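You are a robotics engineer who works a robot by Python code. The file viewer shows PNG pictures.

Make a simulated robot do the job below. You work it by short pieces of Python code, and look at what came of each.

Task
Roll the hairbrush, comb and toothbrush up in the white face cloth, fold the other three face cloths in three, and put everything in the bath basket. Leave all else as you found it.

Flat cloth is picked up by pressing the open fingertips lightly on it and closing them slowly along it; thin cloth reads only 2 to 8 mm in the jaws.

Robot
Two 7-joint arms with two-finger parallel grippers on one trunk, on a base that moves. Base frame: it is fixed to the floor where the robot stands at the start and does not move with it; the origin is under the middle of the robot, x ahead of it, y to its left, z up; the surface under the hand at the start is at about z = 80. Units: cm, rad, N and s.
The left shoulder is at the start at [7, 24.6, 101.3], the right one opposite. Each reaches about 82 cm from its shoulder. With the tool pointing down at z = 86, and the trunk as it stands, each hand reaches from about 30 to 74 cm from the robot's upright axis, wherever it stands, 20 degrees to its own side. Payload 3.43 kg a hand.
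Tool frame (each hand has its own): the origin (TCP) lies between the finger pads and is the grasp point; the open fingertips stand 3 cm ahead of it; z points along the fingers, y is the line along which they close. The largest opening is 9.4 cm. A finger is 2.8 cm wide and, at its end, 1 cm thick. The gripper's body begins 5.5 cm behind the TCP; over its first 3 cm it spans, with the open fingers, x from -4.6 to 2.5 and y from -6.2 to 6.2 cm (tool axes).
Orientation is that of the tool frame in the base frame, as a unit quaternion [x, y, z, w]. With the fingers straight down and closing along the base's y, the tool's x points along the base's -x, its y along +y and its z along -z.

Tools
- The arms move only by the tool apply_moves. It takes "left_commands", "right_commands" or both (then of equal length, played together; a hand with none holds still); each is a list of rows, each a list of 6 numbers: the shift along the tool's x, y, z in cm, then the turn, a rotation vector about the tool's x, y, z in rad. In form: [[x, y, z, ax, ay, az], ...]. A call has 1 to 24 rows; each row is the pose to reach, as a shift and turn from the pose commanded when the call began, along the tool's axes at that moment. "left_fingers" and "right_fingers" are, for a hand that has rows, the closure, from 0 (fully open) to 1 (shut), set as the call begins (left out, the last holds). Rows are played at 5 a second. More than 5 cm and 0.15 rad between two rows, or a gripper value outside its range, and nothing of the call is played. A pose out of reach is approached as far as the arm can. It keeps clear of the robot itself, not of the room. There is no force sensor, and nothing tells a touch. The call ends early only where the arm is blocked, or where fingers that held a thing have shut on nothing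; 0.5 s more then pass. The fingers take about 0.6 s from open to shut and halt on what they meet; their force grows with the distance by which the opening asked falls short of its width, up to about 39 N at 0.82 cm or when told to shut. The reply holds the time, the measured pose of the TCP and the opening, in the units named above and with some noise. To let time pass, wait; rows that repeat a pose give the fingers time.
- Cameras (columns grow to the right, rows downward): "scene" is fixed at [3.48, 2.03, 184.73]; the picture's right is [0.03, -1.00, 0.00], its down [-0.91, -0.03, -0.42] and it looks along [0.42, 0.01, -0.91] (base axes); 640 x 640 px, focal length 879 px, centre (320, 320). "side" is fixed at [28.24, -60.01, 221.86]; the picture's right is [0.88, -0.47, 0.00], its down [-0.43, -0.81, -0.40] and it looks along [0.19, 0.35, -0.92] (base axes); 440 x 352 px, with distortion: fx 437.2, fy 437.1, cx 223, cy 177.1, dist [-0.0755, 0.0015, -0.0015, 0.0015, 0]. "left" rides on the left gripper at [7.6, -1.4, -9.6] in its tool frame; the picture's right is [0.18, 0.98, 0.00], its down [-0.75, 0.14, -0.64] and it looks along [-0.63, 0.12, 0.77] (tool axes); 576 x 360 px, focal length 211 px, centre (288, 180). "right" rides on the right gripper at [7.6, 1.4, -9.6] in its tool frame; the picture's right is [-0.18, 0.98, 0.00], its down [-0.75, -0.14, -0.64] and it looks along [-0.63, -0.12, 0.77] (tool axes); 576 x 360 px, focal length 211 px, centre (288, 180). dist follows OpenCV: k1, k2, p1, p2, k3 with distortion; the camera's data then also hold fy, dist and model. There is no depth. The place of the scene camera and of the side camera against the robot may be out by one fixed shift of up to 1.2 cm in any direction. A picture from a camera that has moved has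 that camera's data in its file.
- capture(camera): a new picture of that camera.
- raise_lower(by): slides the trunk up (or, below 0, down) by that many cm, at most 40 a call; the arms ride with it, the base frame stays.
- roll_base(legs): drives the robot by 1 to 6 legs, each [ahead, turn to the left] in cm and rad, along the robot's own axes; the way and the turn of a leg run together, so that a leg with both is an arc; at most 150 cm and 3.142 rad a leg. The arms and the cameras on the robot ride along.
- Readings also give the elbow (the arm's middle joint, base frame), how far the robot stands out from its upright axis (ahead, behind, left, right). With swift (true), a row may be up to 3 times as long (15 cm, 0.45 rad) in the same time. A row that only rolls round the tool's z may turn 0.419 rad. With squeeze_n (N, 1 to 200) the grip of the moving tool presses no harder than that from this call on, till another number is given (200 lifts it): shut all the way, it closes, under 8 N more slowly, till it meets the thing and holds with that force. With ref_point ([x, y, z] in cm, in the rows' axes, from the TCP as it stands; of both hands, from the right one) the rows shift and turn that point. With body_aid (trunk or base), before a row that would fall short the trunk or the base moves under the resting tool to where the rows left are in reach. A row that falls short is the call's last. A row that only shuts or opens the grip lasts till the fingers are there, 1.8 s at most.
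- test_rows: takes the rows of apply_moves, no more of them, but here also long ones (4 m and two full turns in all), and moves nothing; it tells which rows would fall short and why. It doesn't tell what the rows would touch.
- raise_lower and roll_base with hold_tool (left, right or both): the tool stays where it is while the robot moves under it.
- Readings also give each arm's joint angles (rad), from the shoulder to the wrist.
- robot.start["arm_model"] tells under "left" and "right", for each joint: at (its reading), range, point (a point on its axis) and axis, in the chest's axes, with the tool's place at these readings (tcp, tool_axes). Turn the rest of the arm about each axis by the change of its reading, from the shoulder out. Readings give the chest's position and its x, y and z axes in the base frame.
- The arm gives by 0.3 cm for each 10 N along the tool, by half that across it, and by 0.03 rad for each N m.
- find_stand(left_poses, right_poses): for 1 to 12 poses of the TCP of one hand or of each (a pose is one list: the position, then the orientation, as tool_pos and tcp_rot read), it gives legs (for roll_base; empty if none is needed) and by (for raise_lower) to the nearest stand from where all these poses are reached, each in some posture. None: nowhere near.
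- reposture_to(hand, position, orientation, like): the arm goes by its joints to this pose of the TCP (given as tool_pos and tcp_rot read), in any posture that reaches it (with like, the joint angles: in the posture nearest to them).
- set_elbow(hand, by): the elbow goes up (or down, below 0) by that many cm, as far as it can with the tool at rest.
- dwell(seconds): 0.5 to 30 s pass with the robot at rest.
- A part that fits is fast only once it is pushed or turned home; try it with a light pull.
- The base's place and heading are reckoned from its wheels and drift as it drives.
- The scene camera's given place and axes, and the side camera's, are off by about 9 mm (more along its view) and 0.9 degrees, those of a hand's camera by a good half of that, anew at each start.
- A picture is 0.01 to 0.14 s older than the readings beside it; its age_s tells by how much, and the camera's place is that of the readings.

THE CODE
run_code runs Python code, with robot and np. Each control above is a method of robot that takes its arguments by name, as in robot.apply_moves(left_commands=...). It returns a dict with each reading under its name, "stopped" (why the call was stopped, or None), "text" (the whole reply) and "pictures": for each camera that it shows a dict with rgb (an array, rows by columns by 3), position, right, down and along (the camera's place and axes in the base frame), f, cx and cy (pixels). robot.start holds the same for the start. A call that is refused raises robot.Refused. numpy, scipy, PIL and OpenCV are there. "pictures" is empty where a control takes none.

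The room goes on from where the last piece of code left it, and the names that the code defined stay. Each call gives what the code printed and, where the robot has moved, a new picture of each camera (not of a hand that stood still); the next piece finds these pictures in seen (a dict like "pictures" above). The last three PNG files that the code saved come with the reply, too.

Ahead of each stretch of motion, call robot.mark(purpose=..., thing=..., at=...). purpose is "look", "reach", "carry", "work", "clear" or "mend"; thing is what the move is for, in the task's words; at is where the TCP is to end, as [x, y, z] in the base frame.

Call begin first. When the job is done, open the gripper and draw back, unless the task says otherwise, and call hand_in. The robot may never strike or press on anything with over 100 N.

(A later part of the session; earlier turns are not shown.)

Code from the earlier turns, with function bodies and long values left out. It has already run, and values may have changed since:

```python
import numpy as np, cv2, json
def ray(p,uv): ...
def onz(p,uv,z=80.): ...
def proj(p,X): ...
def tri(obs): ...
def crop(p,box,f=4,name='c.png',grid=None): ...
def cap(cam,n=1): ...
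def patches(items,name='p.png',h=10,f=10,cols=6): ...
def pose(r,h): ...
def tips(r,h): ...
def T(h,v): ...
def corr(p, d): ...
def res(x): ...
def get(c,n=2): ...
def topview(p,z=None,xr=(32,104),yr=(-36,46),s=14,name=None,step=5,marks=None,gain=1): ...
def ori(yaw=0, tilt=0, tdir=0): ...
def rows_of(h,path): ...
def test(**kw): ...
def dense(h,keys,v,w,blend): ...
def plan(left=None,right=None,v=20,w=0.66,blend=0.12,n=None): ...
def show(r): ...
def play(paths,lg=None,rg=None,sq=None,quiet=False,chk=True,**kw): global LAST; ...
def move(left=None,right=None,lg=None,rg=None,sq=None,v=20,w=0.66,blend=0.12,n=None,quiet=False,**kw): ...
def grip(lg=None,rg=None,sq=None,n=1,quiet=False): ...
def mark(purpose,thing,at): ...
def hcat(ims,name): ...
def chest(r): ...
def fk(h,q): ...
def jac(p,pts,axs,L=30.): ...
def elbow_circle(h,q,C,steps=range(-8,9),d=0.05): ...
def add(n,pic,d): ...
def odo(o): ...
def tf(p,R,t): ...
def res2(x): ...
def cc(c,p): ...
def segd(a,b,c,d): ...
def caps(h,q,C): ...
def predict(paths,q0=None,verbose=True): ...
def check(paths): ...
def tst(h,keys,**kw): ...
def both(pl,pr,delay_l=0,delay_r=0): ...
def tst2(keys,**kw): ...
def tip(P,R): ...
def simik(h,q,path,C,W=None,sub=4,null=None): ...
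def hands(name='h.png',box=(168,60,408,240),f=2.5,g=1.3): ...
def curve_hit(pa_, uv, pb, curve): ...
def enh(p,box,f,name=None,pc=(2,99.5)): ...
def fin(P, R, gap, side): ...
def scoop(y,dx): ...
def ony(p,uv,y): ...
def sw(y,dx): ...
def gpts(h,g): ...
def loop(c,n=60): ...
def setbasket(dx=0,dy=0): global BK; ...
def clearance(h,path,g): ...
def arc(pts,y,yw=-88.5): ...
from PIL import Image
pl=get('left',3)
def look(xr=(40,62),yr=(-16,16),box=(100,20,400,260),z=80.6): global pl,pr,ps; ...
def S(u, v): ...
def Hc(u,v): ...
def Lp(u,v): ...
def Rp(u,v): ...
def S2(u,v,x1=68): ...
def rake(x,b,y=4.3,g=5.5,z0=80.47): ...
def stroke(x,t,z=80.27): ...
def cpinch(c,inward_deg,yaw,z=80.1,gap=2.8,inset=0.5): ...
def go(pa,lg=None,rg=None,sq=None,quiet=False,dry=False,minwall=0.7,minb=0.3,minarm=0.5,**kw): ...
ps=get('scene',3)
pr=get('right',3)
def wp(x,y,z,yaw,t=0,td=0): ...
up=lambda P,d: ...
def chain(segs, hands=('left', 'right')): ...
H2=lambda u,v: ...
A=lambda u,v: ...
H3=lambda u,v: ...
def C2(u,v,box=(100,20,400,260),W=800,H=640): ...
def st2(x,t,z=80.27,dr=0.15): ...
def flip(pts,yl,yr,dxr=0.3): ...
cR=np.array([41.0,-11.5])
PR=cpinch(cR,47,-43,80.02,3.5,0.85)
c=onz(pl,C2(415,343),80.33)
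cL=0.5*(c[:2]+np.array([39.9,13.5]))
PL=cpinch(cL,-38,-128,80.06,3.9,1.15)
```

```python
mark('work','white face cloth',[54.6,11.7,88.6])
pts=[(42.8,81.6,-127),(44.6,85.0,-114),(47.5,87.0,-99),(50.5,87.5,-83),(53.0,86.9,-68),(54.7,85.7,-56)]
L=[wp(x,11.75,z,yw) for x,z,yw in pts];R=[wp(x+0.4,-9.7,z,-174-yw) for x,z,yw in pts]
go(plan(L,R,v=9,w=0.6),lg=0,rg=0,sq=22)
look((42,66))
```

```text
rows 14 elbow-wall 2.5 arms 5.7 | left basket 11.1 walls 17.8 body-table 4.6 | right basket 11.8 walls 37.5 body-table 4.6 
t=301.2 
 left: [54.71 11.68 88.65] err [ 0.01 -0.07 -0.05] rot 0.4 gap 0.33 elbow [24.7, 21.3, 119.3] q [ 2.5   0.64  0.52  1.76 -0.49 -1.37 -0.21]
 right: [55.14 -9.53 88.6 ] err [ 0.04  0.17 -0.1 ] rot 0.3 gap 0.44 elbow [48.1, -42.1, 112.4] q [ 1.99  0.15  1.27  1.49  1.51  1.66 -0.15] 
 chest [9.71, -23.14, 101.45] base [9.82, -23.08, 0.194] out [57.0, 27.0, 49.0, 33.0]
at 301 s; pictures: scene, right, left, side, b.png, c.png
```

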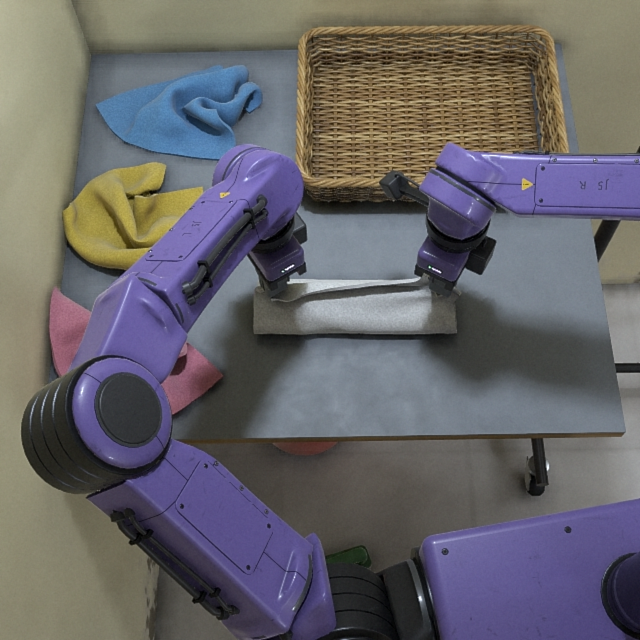

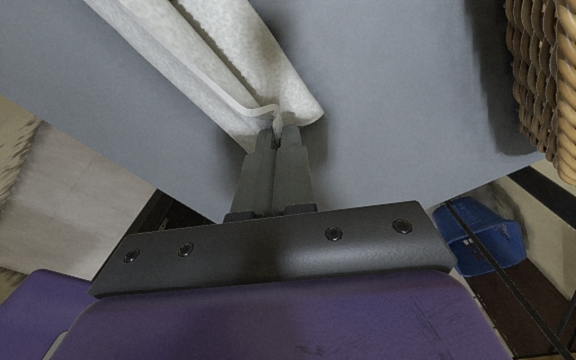

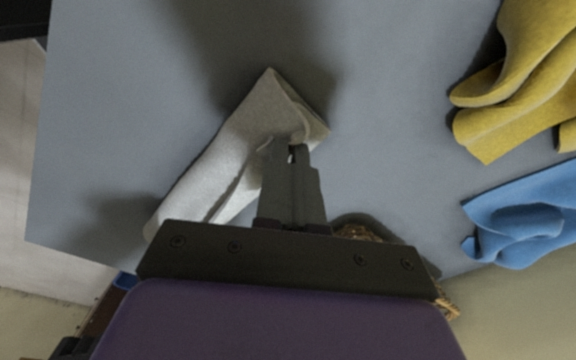

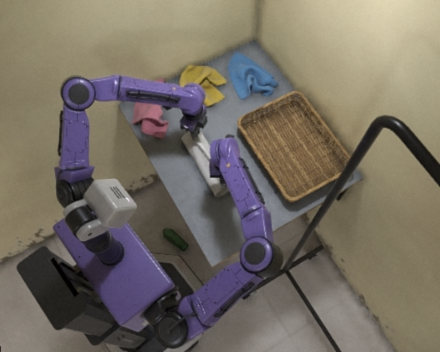

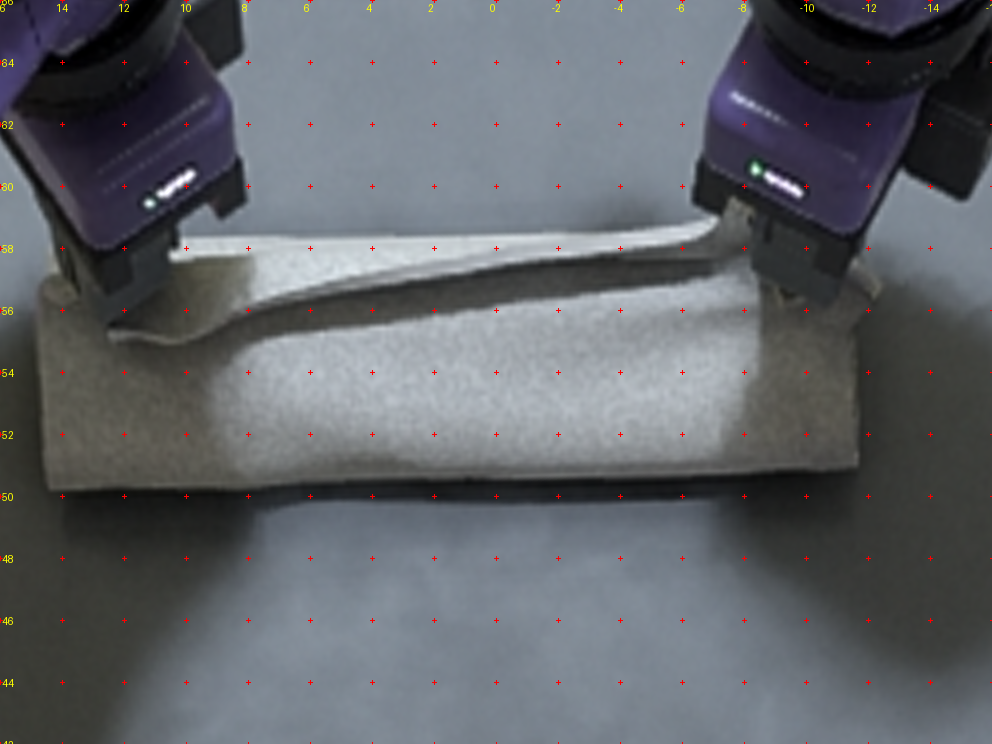

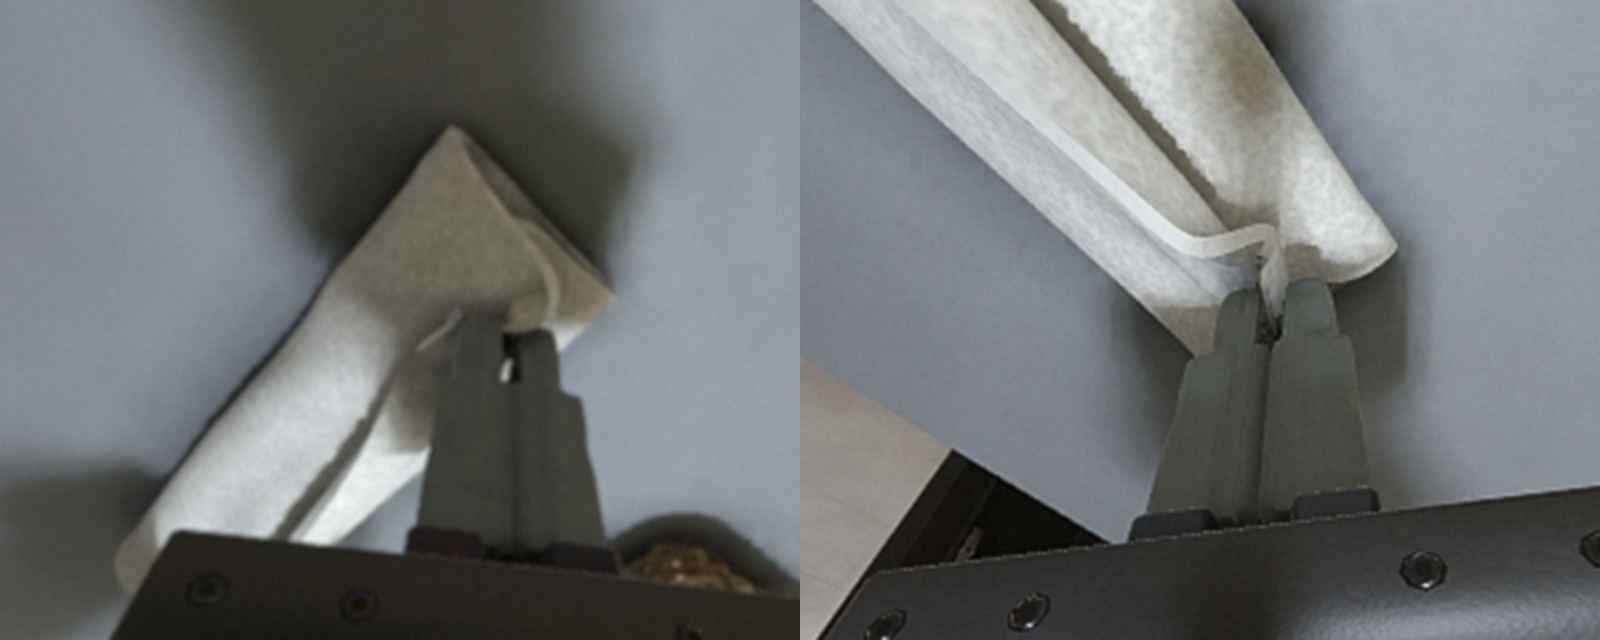

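```python
mark('work','white face cloth',[56.4,12,86.8])
go(plan(left=[wp(55.6,11.9,84.9,-50,12,180),wp(56.4,12.05,83.8,-45,25,180)],right=[wp(56.4,-9.85,84.5,-125,12,180),wp(57.3,-10.0,83.1,-132,25,180)],v=7,w=0.5))
look((42,66))
```

```text
rows 7 elbow-wall 11.5 arms 8.3 | left basket 4.9 walls 20.2 body-table 6.5 | right basket 4.0 walls 27.5 body-table 5.8 
t=303.1 
 left: [57.65 11.85 86.54] err [-0.02 -0.2   0.02] rot 0.4 gap 0.33 elbow [34.2, 14.7, 115.3] q [ 2.18  0.31  0.48  1.21  0.05 -1.92 -0.04]
 right: [58.54 -9.79 85.74] err [-0.03  0.21 -0.08] rot 0.2 gap 0.44 elbow [48.9, -38.1, 107.1] q [ 1.8   0.02  1.21  0.99  1.7   1.98 -0.42] 
 chest [9.7, -23.17, 101.45] base [9.82, -23.08, 0.194] out [68.0, 27.0, 40.0, 31.0]
at 303 s; pictures: scene, right, left, side, b.png, c.png
```

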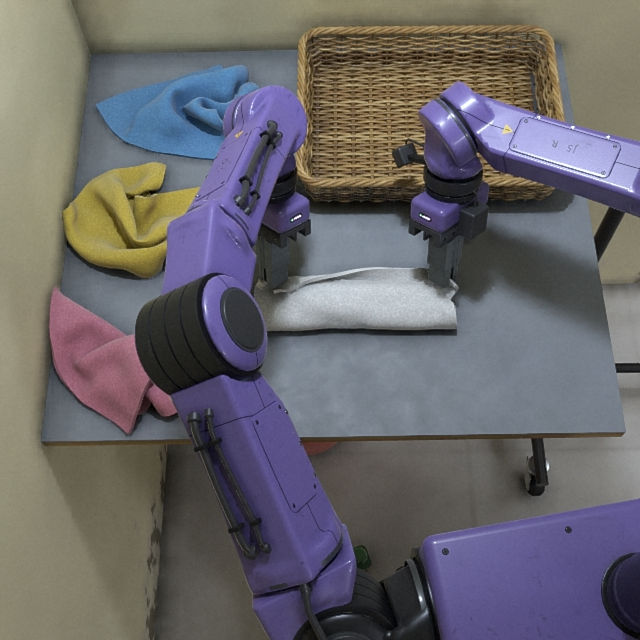

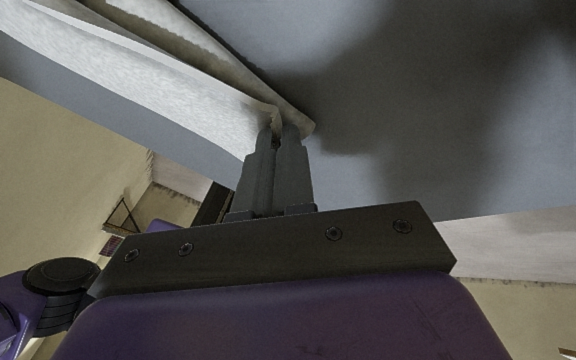

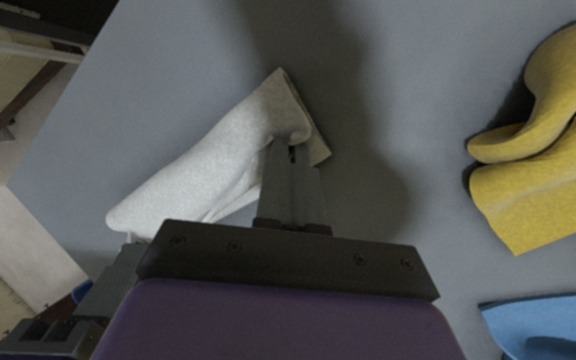

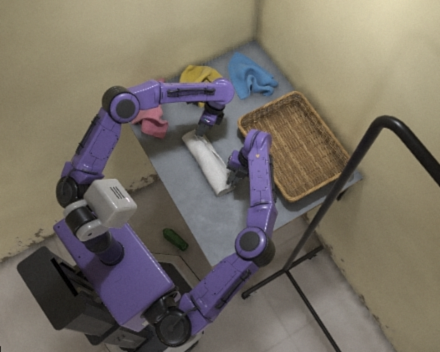

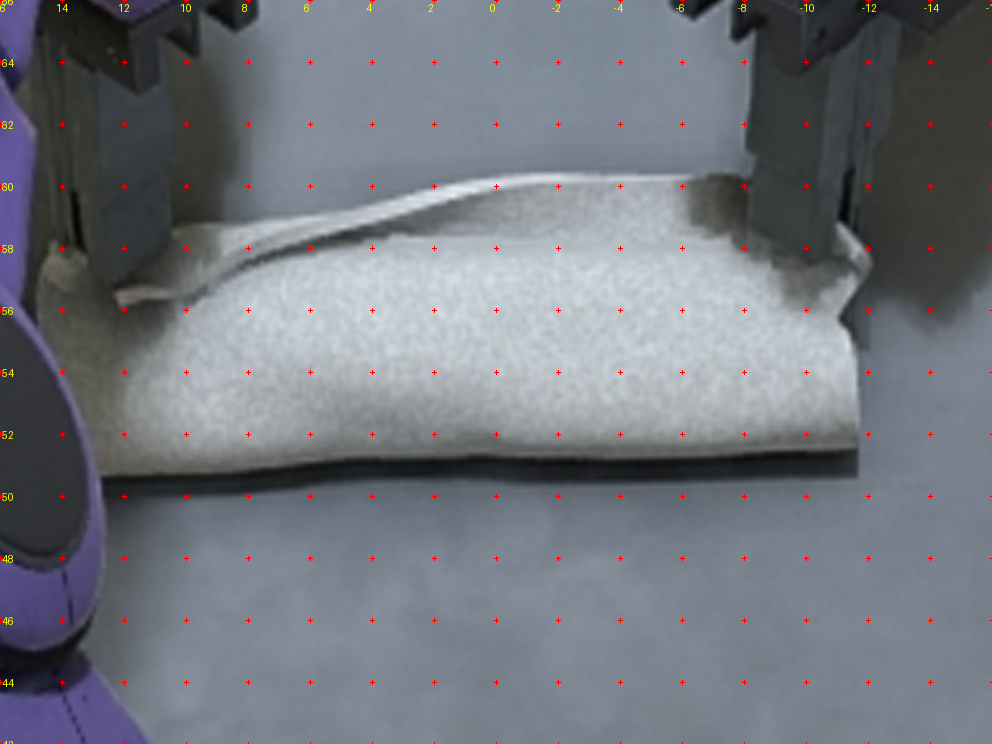

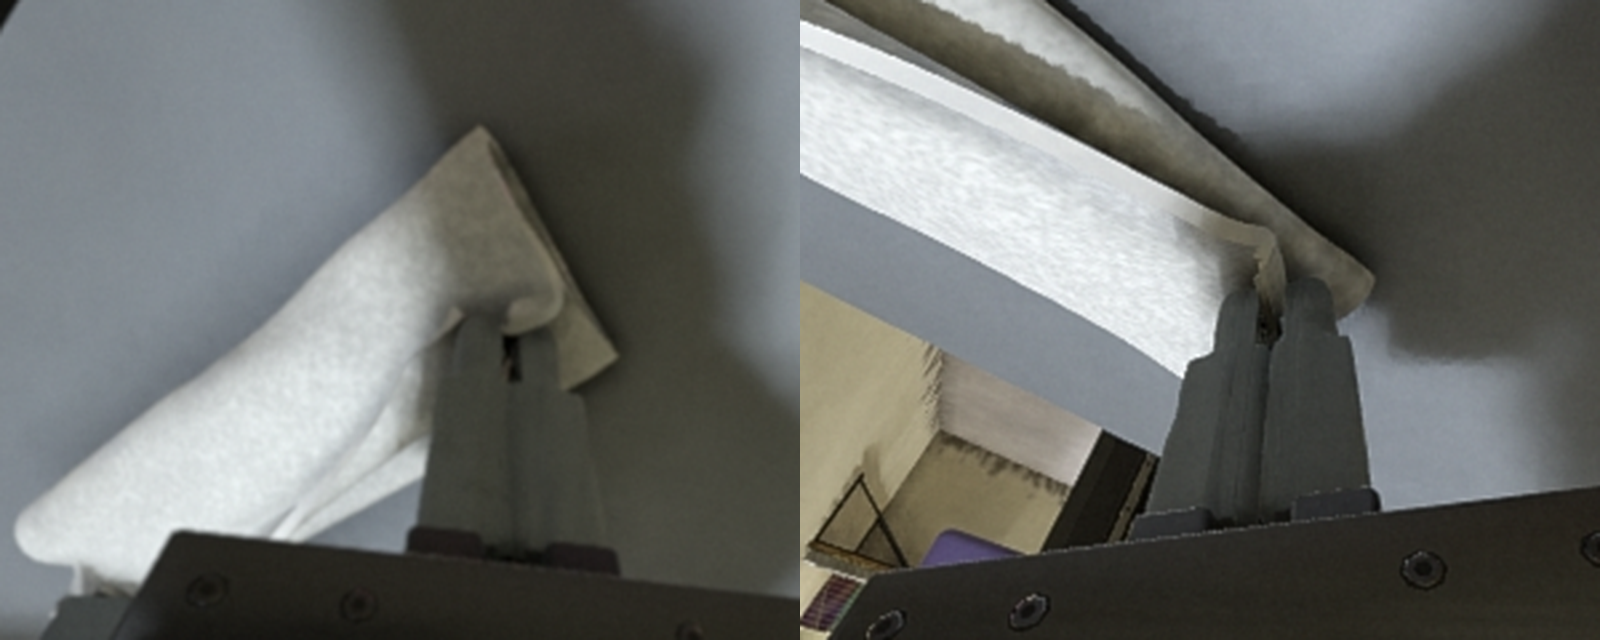

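```python
go(plan(left=[wp(57.3,12.1,82.9,-45,25,180)],right=[wp(58.0,-10.0,82.3,-132,25,180)],v=6),quiet=True)
mark('clear','white face cloth',[61,14,89])
go(plan(left=[wp(57.8,12.5,83.0,-45,25,180)],right=[wp(58.4,-10.4,82.4,-132,25,180)],n=2),lg=2.0,rg=2.0,quiet=True)
go(plan(left=[wp(59.6,13.8,83.6,-48,18,180),wp(60,14.5,86.0,-60,5,180)],right=[wp(60.2,-11.6,82.9,-130,18,180),wp(60.4,-12.2,85.8,-120,5,180)],v=10,w=0.6))
look((44,68))
```

```text
rows 3 elbow-wall 18.3 arms 10.1 | left basket 4.0 walls 21.3 body-table 5.6 | right basket 3.1 walls 26.8 body-table 5.0 
rows 2 elbow-wall 18.7 arms 10.5 | left basket 4.0 walls 20.9 body-table 5.4 | right basket 3.0 walls 26.4 body-table 4.8 
rows 6 elbow-wall 13.8 arms 11.5 | left basket 4.2 walls 17.3 body-table 5.7 | right basket 3.0 walls 26.5 body-table 5.1 
t=306.6 
 left: [60.29 14.48 89.  ] err [ 0.03 -0.02  0.01] rot 0.3 gap 2.04 elbow [29.8, 18.9, 117.0] q [ 2.31  0.51  0.57  1.38 -0.32 -1.57 -0.39]
 right: [ 60.72 -12.1   88.69] err [ 0.06  0.1  -0.1 ] rot 0.3 gap 1.96 elbow [48.6, -42.4, 111.3] q [ 1.95  0.16  1.22  1.29  1.55  1.75 -0.37] 
 chest [9.73, -23.14, 101.39] base [9.82, -23.08, 0.194] out [65.0, 27.0, 45.0, 34.0]
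at 307 s; pictures: scene, right, left, side, b.png, c.png
```

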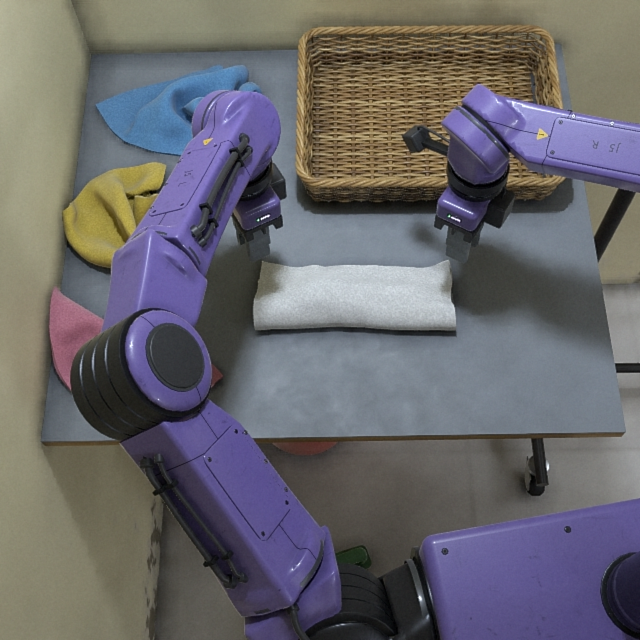

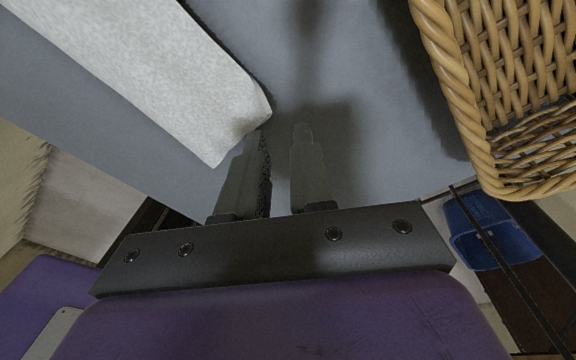

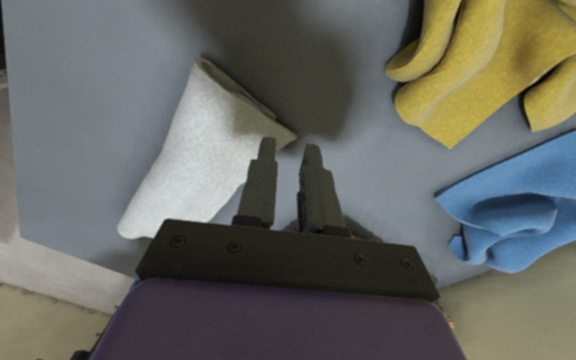

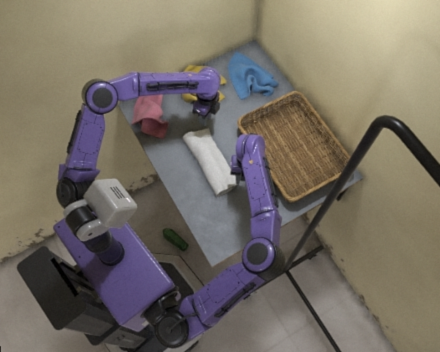

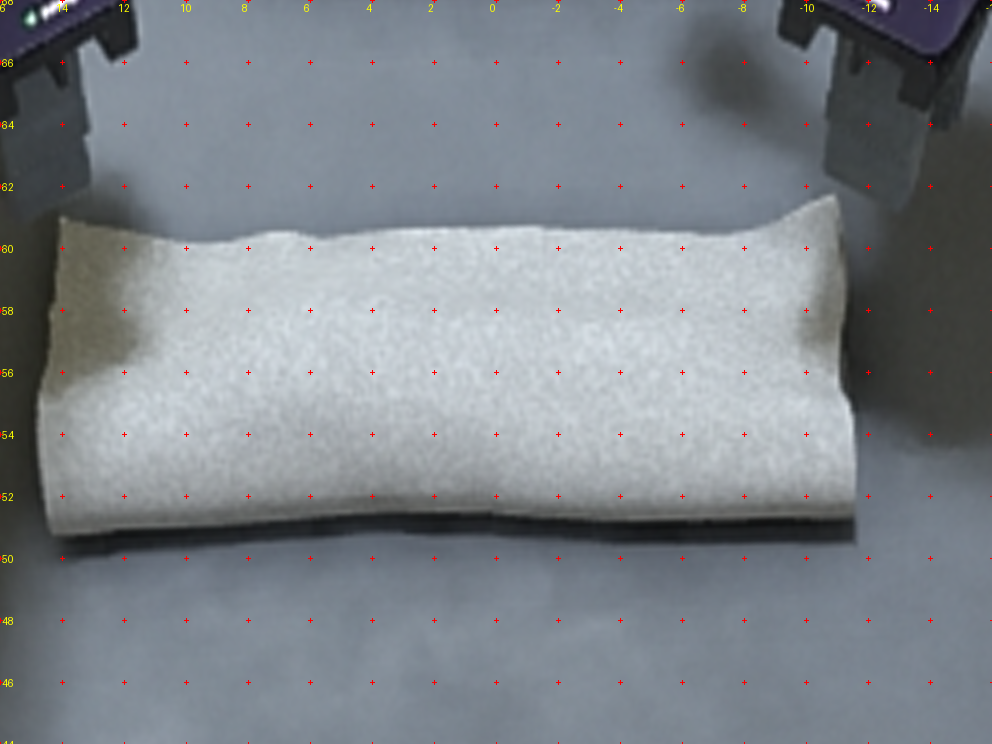

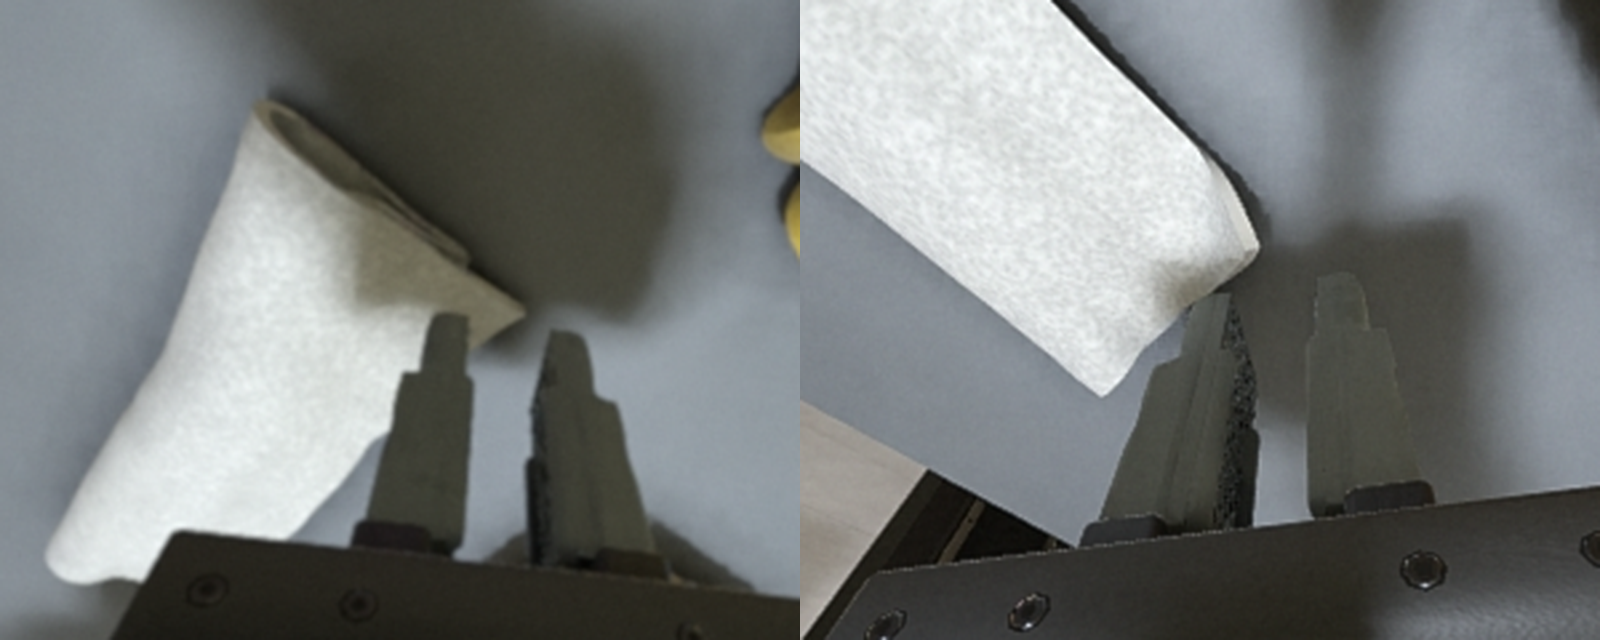

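```python
def T(o):
    r=tri(o);return r if not isinstance(r,tuple) else (np.round(r[0],2),np.round(r[1],2))
print('L tail corner',T([(ps,S2(62,217,68)),(pl,C2(524,315))]))
print('R tail corner',T([(ps,S2(836,196,68)),(pr,C2(458,245))]))
print('L near fold',T([(ps,S2(52,528,68)),(pl,C2(256,103))]))
print('R near fold',T([(ps,S2(855,512,68)),(pr,C2(302,396))]))
for z in (80.5,81,81.5): print('L inner fold',onz(pl,C2(468,258),z).round(2))
# the tail's edge seen from the right hand
for u in ((405,150),(330,75),(255,0)):
    print([onz(pr,C2(*u),z).round(2).tolist() for z in (81,82,83)])
for v in ((745,235),(620,230),(496,228),(310,237),(186,240)):
    print('s',[onz(ps,S2(*v,68),z).round(2).tolist() for z in (81,82,83)])
pd=get('side',3);Image.fromarray(pd['rgb'].astype(np.uint8)).crop((160,110,260,210)).resize((900,900),Image.LANCZOS).save('d.png')
Image.fromarray(np.clip(pl['rgb']*1.4,0,255).astype(np.uint8)).crop((170,40,320,170)).resize((1050,910),Image.LANCZOS).save('a.png')
```

```text
L tail corner (array([61.15, 14.04, 80.33]), array([0.01, 0.01]))
R tail corner (array([ 60.55, -10.71,  82.61]), array([0., 0.]))
L near fold (array([50.66, 14.22, 81.31]), array([0.03, 0.03]))
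R near fold (array([ 51.03, -11.56,  81.63]), array([0.12, 0.12]))
L inner fold [58.23 14.41 80.5 ]
L inner fold [58.16 14.59 81.  ]
L inner fold [58.09 14.78 81.5 ]
[[60.64, -8.1, 81.0], [61.02, -8.01, 82.0], [61.39, -7.92, 83.0]]
[[60.45, -5.54, 81.0], [60.84, -5.6, 82.0], [61.23, -5.66, 83.0]]
[[60.29, -3.33, 81.0], [60.69, -3.53, 82.0], [61.09, -3.72, 83.0]]
s [[60.2, -7.99, 81.0], [59.65, -7.89, 82.0], [59.09, -7.79, 83.0]]
s [[60.36, -3.97, 81.0], [59.81, -3.91, 82.0], [59.25, -3.85, 83.0]]
s [[60.43, 0.01, 81.0], [59.87, 0.03, 82.0], [59.31, 0.05, 83.0]]
s [[60.14, 5.99, 81.0], [59.59, 5.95, 82.0], [59.03, 5.91, 83.0]]
s [[60.04, 9.97, 81.0], [59.49, 9.9, 82.0], [58.94, 9.82, 83.0]]
at 307 s; pictures: d.png, a.png
```

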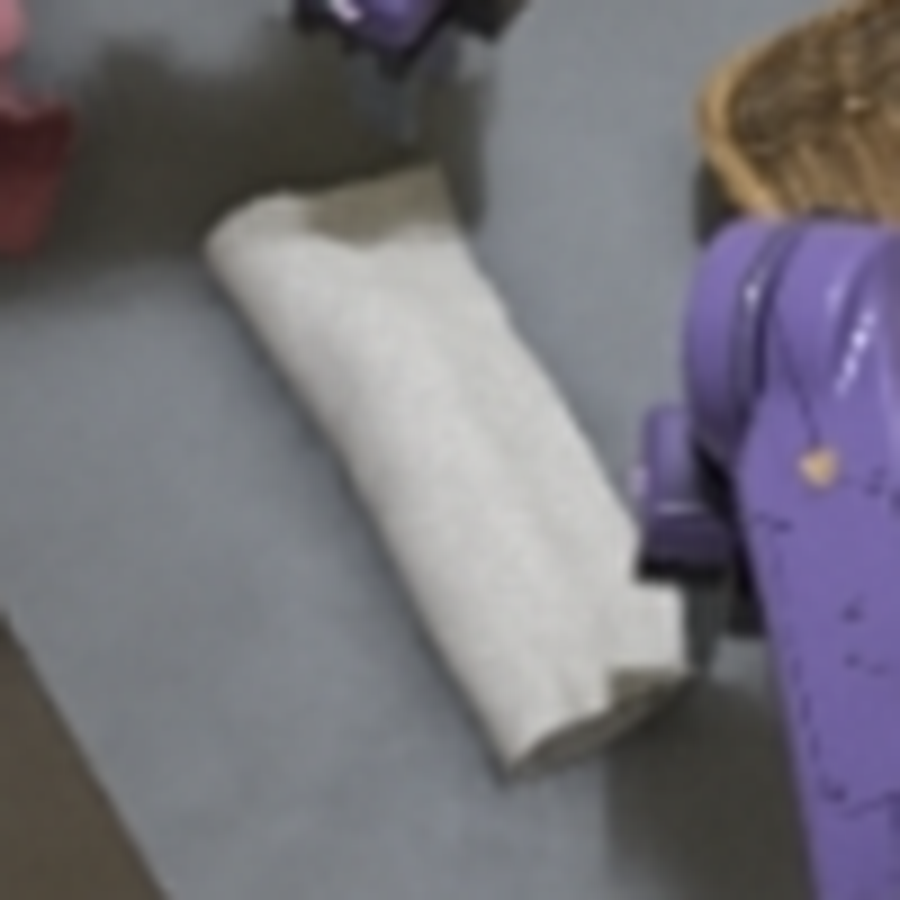

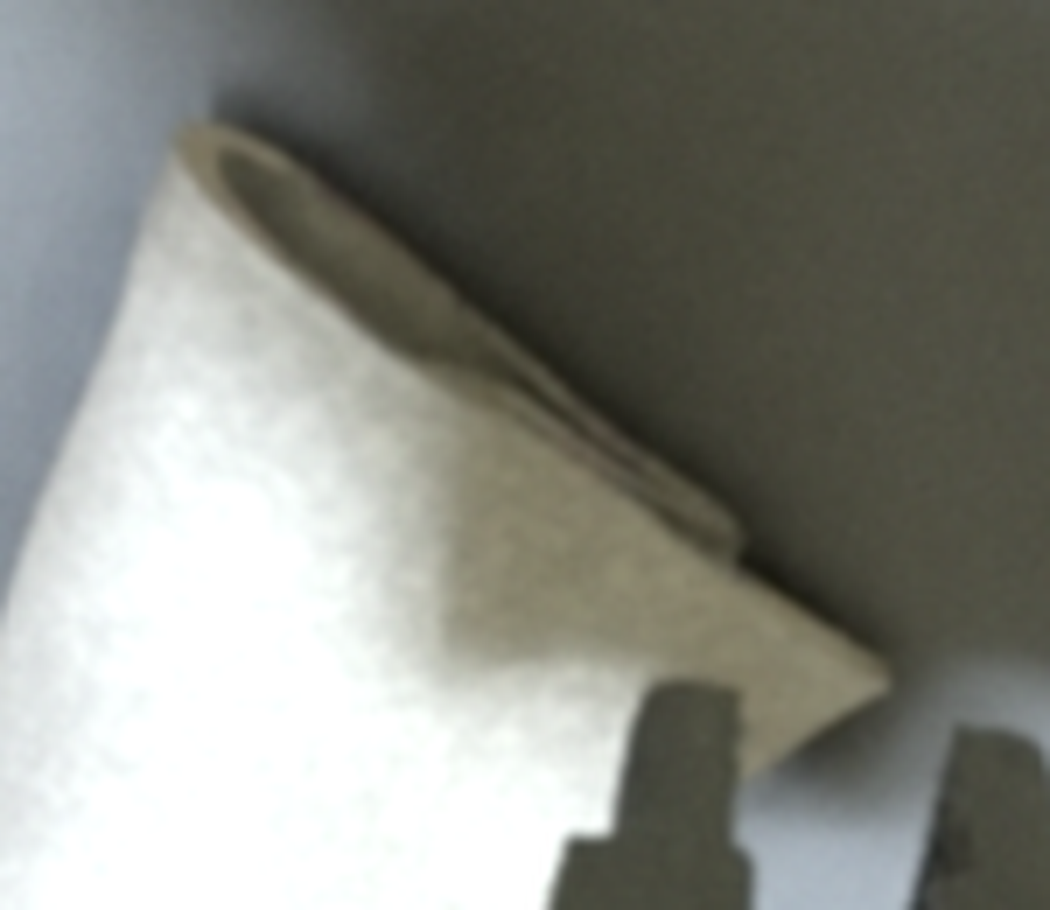

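```python
def farf(xin,y,z,t,yaw=-88.5):
    # pose with the far finger's inner tip edge at (xin,y,z), leaning back by t, jaws wide open
    a=np.radians(t);c=np.array([xin,y,z])+4.7*np.array([-np.cos(a),0,np.sin(a)])
    return tip(c,ori(yaw,t,180))
yl,yr=11.9,-9.8
mark('reach','white face cloth',[55,yl,83.2])
p1=plan(left=[farf(61.7,13,84.6,12,-80),farf(61.7,yl,82.0,16)],right=[farf(61.7,-10.8,84.6,12,-98),farf(61.5,yr,82.4,16)],v=10,w=0.6)
p2=lambda:plan(left=[farf(61.5,yl,80.5,16),farf(59.7,yl,80.45,16),farf(59.6,yl,80.2,0)],right=[farf(61.3,yr,80.45,16),farf(59.9,yr,80.4,16),farf(59.85,yr,80.15,0)],v=7,w=0.5)
go(chain([p1,p2]),lg=9.4,rg=9.4,dry=True)
go(p1,lg=9.4,rg=9.4)
look((44,68))
```

```text
rows 15 elbow-wall 8.8 arms 6.0 | left basket 4.4 walls 17.2 body-table 3.9 | right basket 3.5 walls 31.0 body-table 3.9 
rows 7 elbow-wall 13.2 arms 6.0 | left basket 4.5 walls 17.2 body-table 5.4 | right basket 3.5 walls 31.0 body-table 5.8 
t=308.5 
 left: [58.05 11.94 86.23] err [0.04 0.04 0.05] rot 0.3 gap 9.36 elbow [32.0, 18.4, 114.7] q [ 2.18  0.48  0.66  1.34 -0.24 -1.78 -0.73]
 right: [57.82 -9.72 86.45] err [ 0.01  0.08 -0.13] rot 0.3 gap 9.36 elbow [48.9, -39.8, 108.8] q [ 1.86  0.08  1.24  1.17  1.64  1.84 -0.99] 
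 chest [9.72, -23.13, 101.39] base [9.82, -23.08, 0.194] out [66.0, 27.0, 44.0, 32.0]
at 309 s; pictures: scene, right, left, side, b.png, c.png
```

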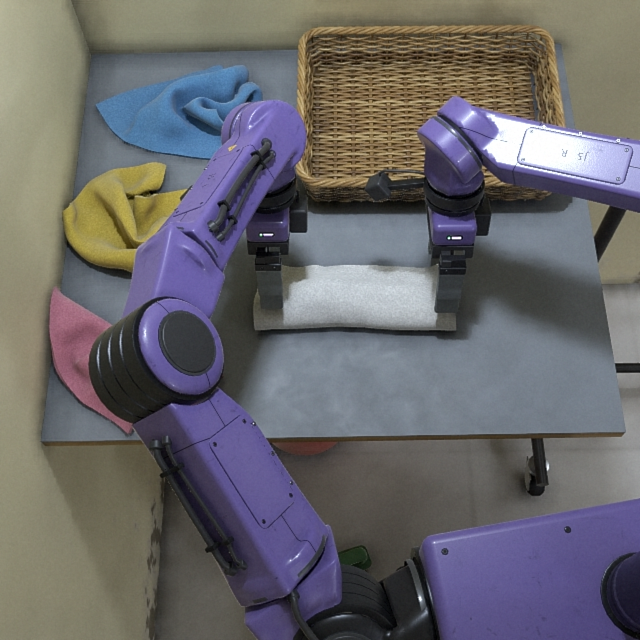

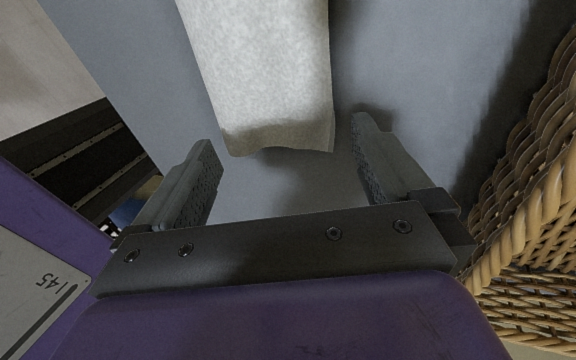

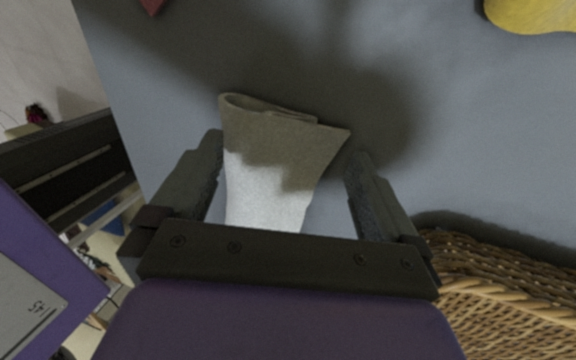

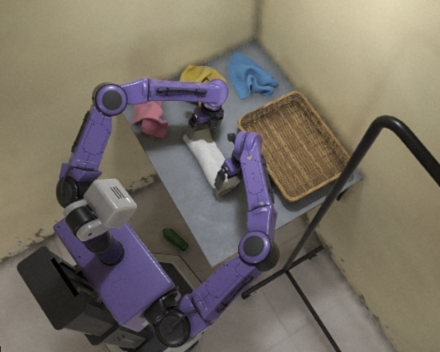

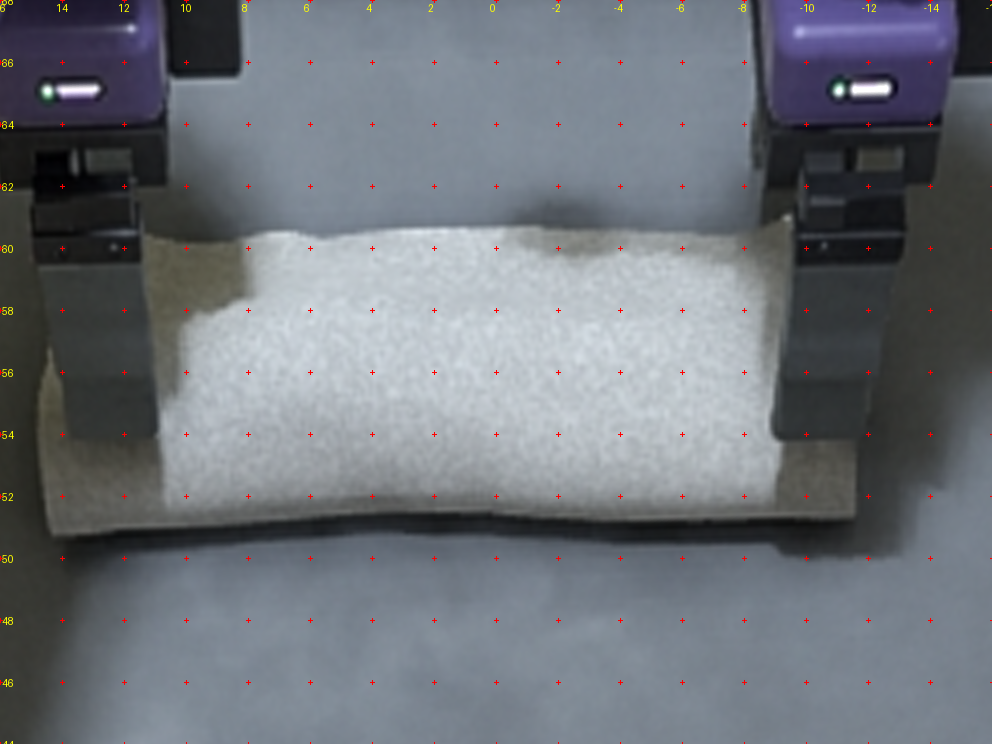

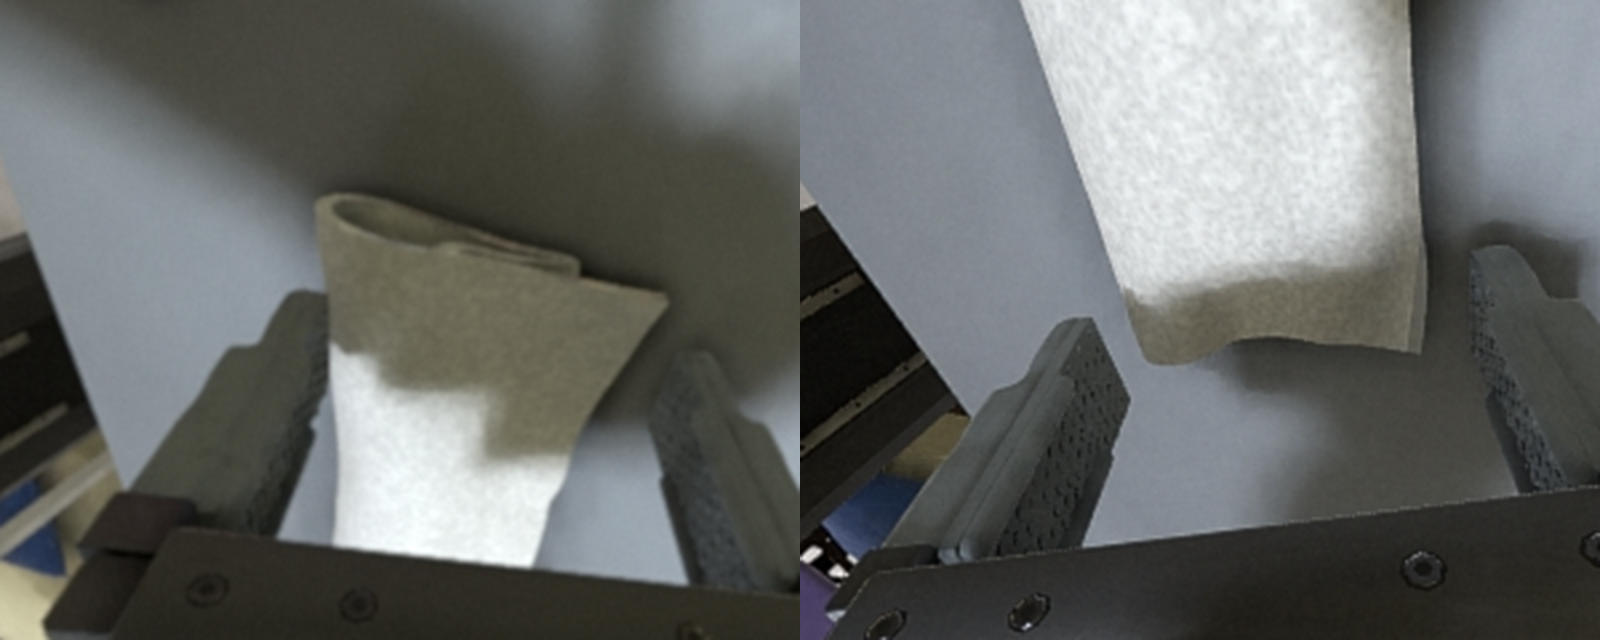

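```python
yr=-9.6
go(p2())
look((44,68))
```

```text
rows 8 elbow-wall 9.1 arms 5.9 | left basket 4.5 walls 18.0 body-table 4.0 | right basket 4.8 walls 31.0 body-table 3.9 
t=310.7 
 left: [54.91 11.92 83.28] err [0.01 0.02 0.08] rot 0.4 gap 9.36 elbow [26.1, 23.5, 115.3] q [ 2.32  0.72  0.62  1.77 -0.7  -1.33 -0.7 ]
 right: [55.21 -9.55 83.1 ] err [ 0.06  0.05 -0.05] rot 0.2 gap 9.36 elbow [49.1, -41.7, 109.6] q [ 1.89  0.14  1.23  1.51  1.46  1.57 -0.59] 
 chest [9.72, -23.16, 101.44] base [9.82, -23.08, 0.194] out [58.0, 27.0, 50.0, 33.0]
at 311 s; pictures: scene, right, left, side, b.png, c.png
```

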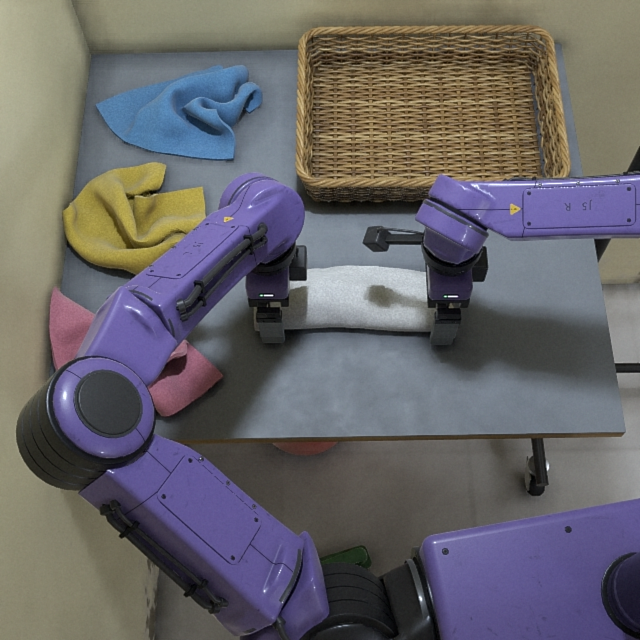

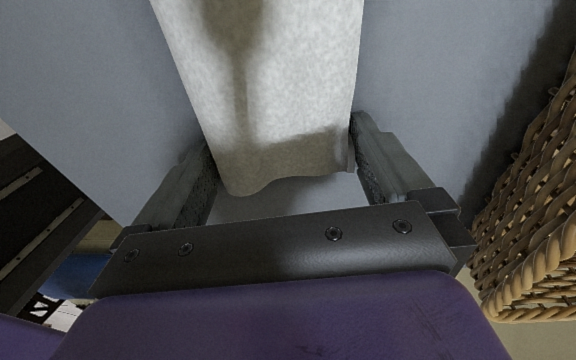

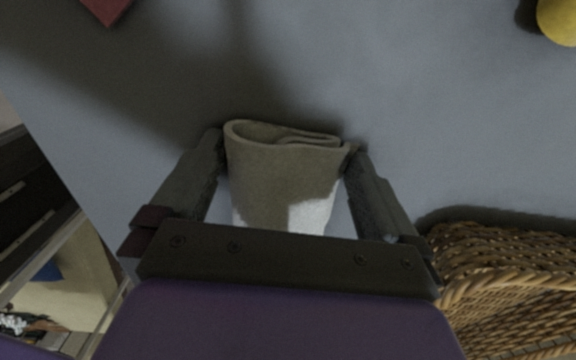

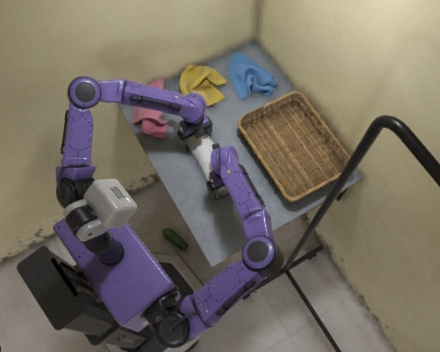

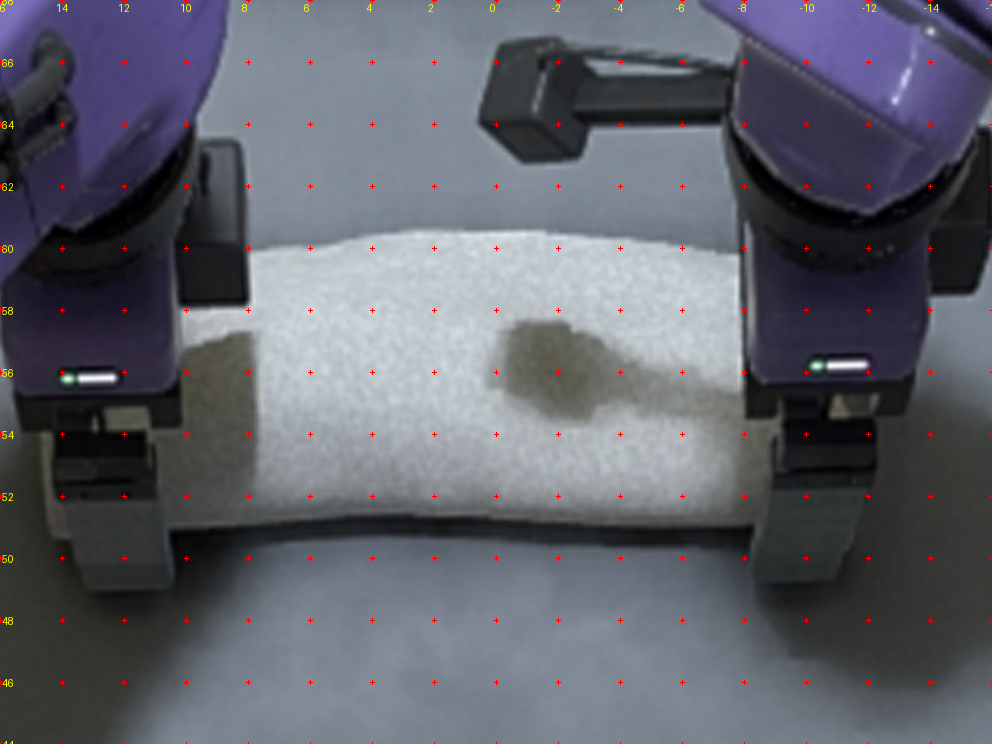

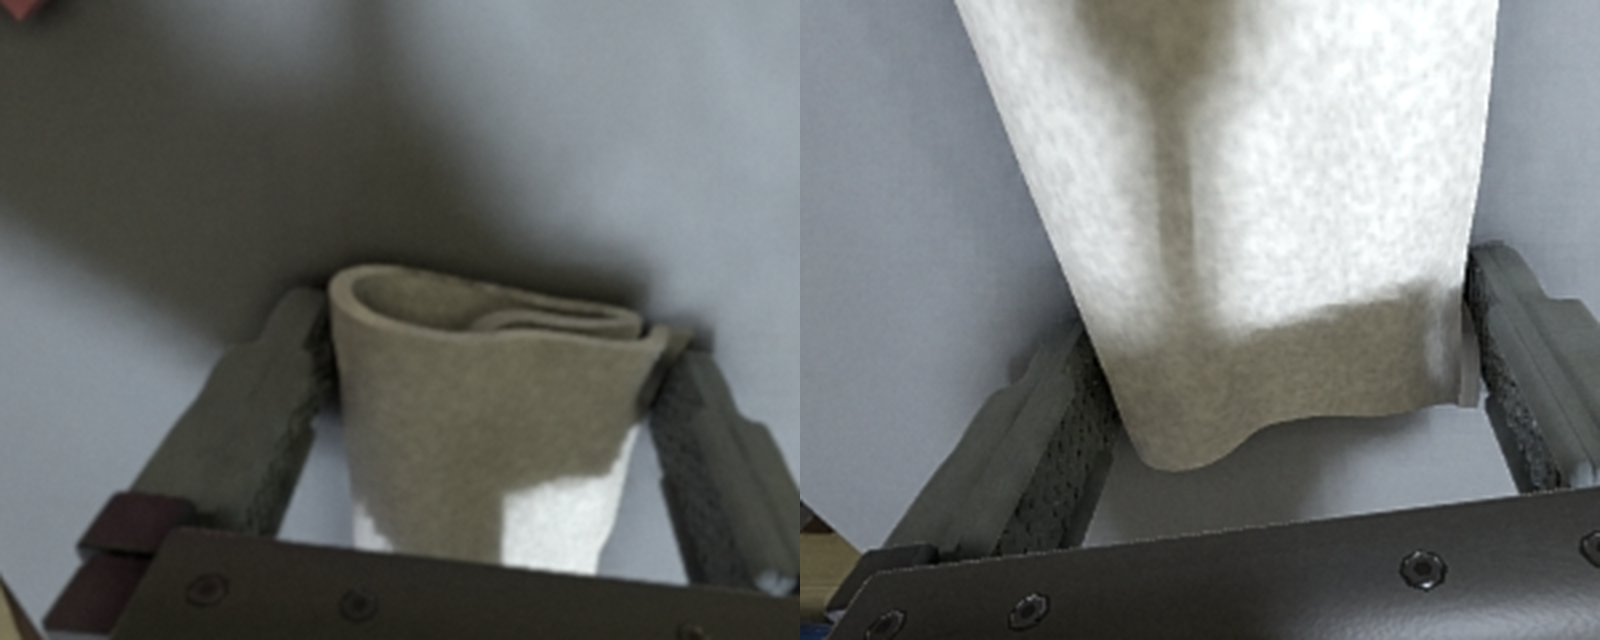

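```python
mark('carry','white face cloth',[54.7,11.9,83.2])
go(plan(left=[wp(54.6,11.9,80.22,-88.5)],right=[wp(54.9,-9.6,80.2,-88.5)],n=2),lg=0,rg=0,sq=7.5)
look((44,68))
```

```text
rows 2 elbow-wall 8.8 arms 5.9 | left basket 8.1 walls 18.0 body-table 4.3 | right basket 8.0 walls 38.3 body-table 4.2 
t=311.7 
 left: [54.62 11.94 83.28] err [0.02 0.04 0.06] rot 0.2 gap 7.88 elbow [25.9, 23.6, 115.4] q [ 2.33  0.73  0.62  1.78 -0.7  -1.33 -0.69]
 right: [54.91 -9.56 83.15] err [ 0.01  0.04 -0.05] rot 0.2 gap 7.88 elbow [49.0, -41.8, 109.7] q [ 1.89  0.14  1.23  1.52  1.46  1.56 -0.58] 
 chest [9.71, -23.15, 101.44] base [9.82, -23.08, 0.194] out [57.0, 27.0, 51.0, 33.0]
at 312 s; pictures: scene, right, left, side, b.png, c.png
```

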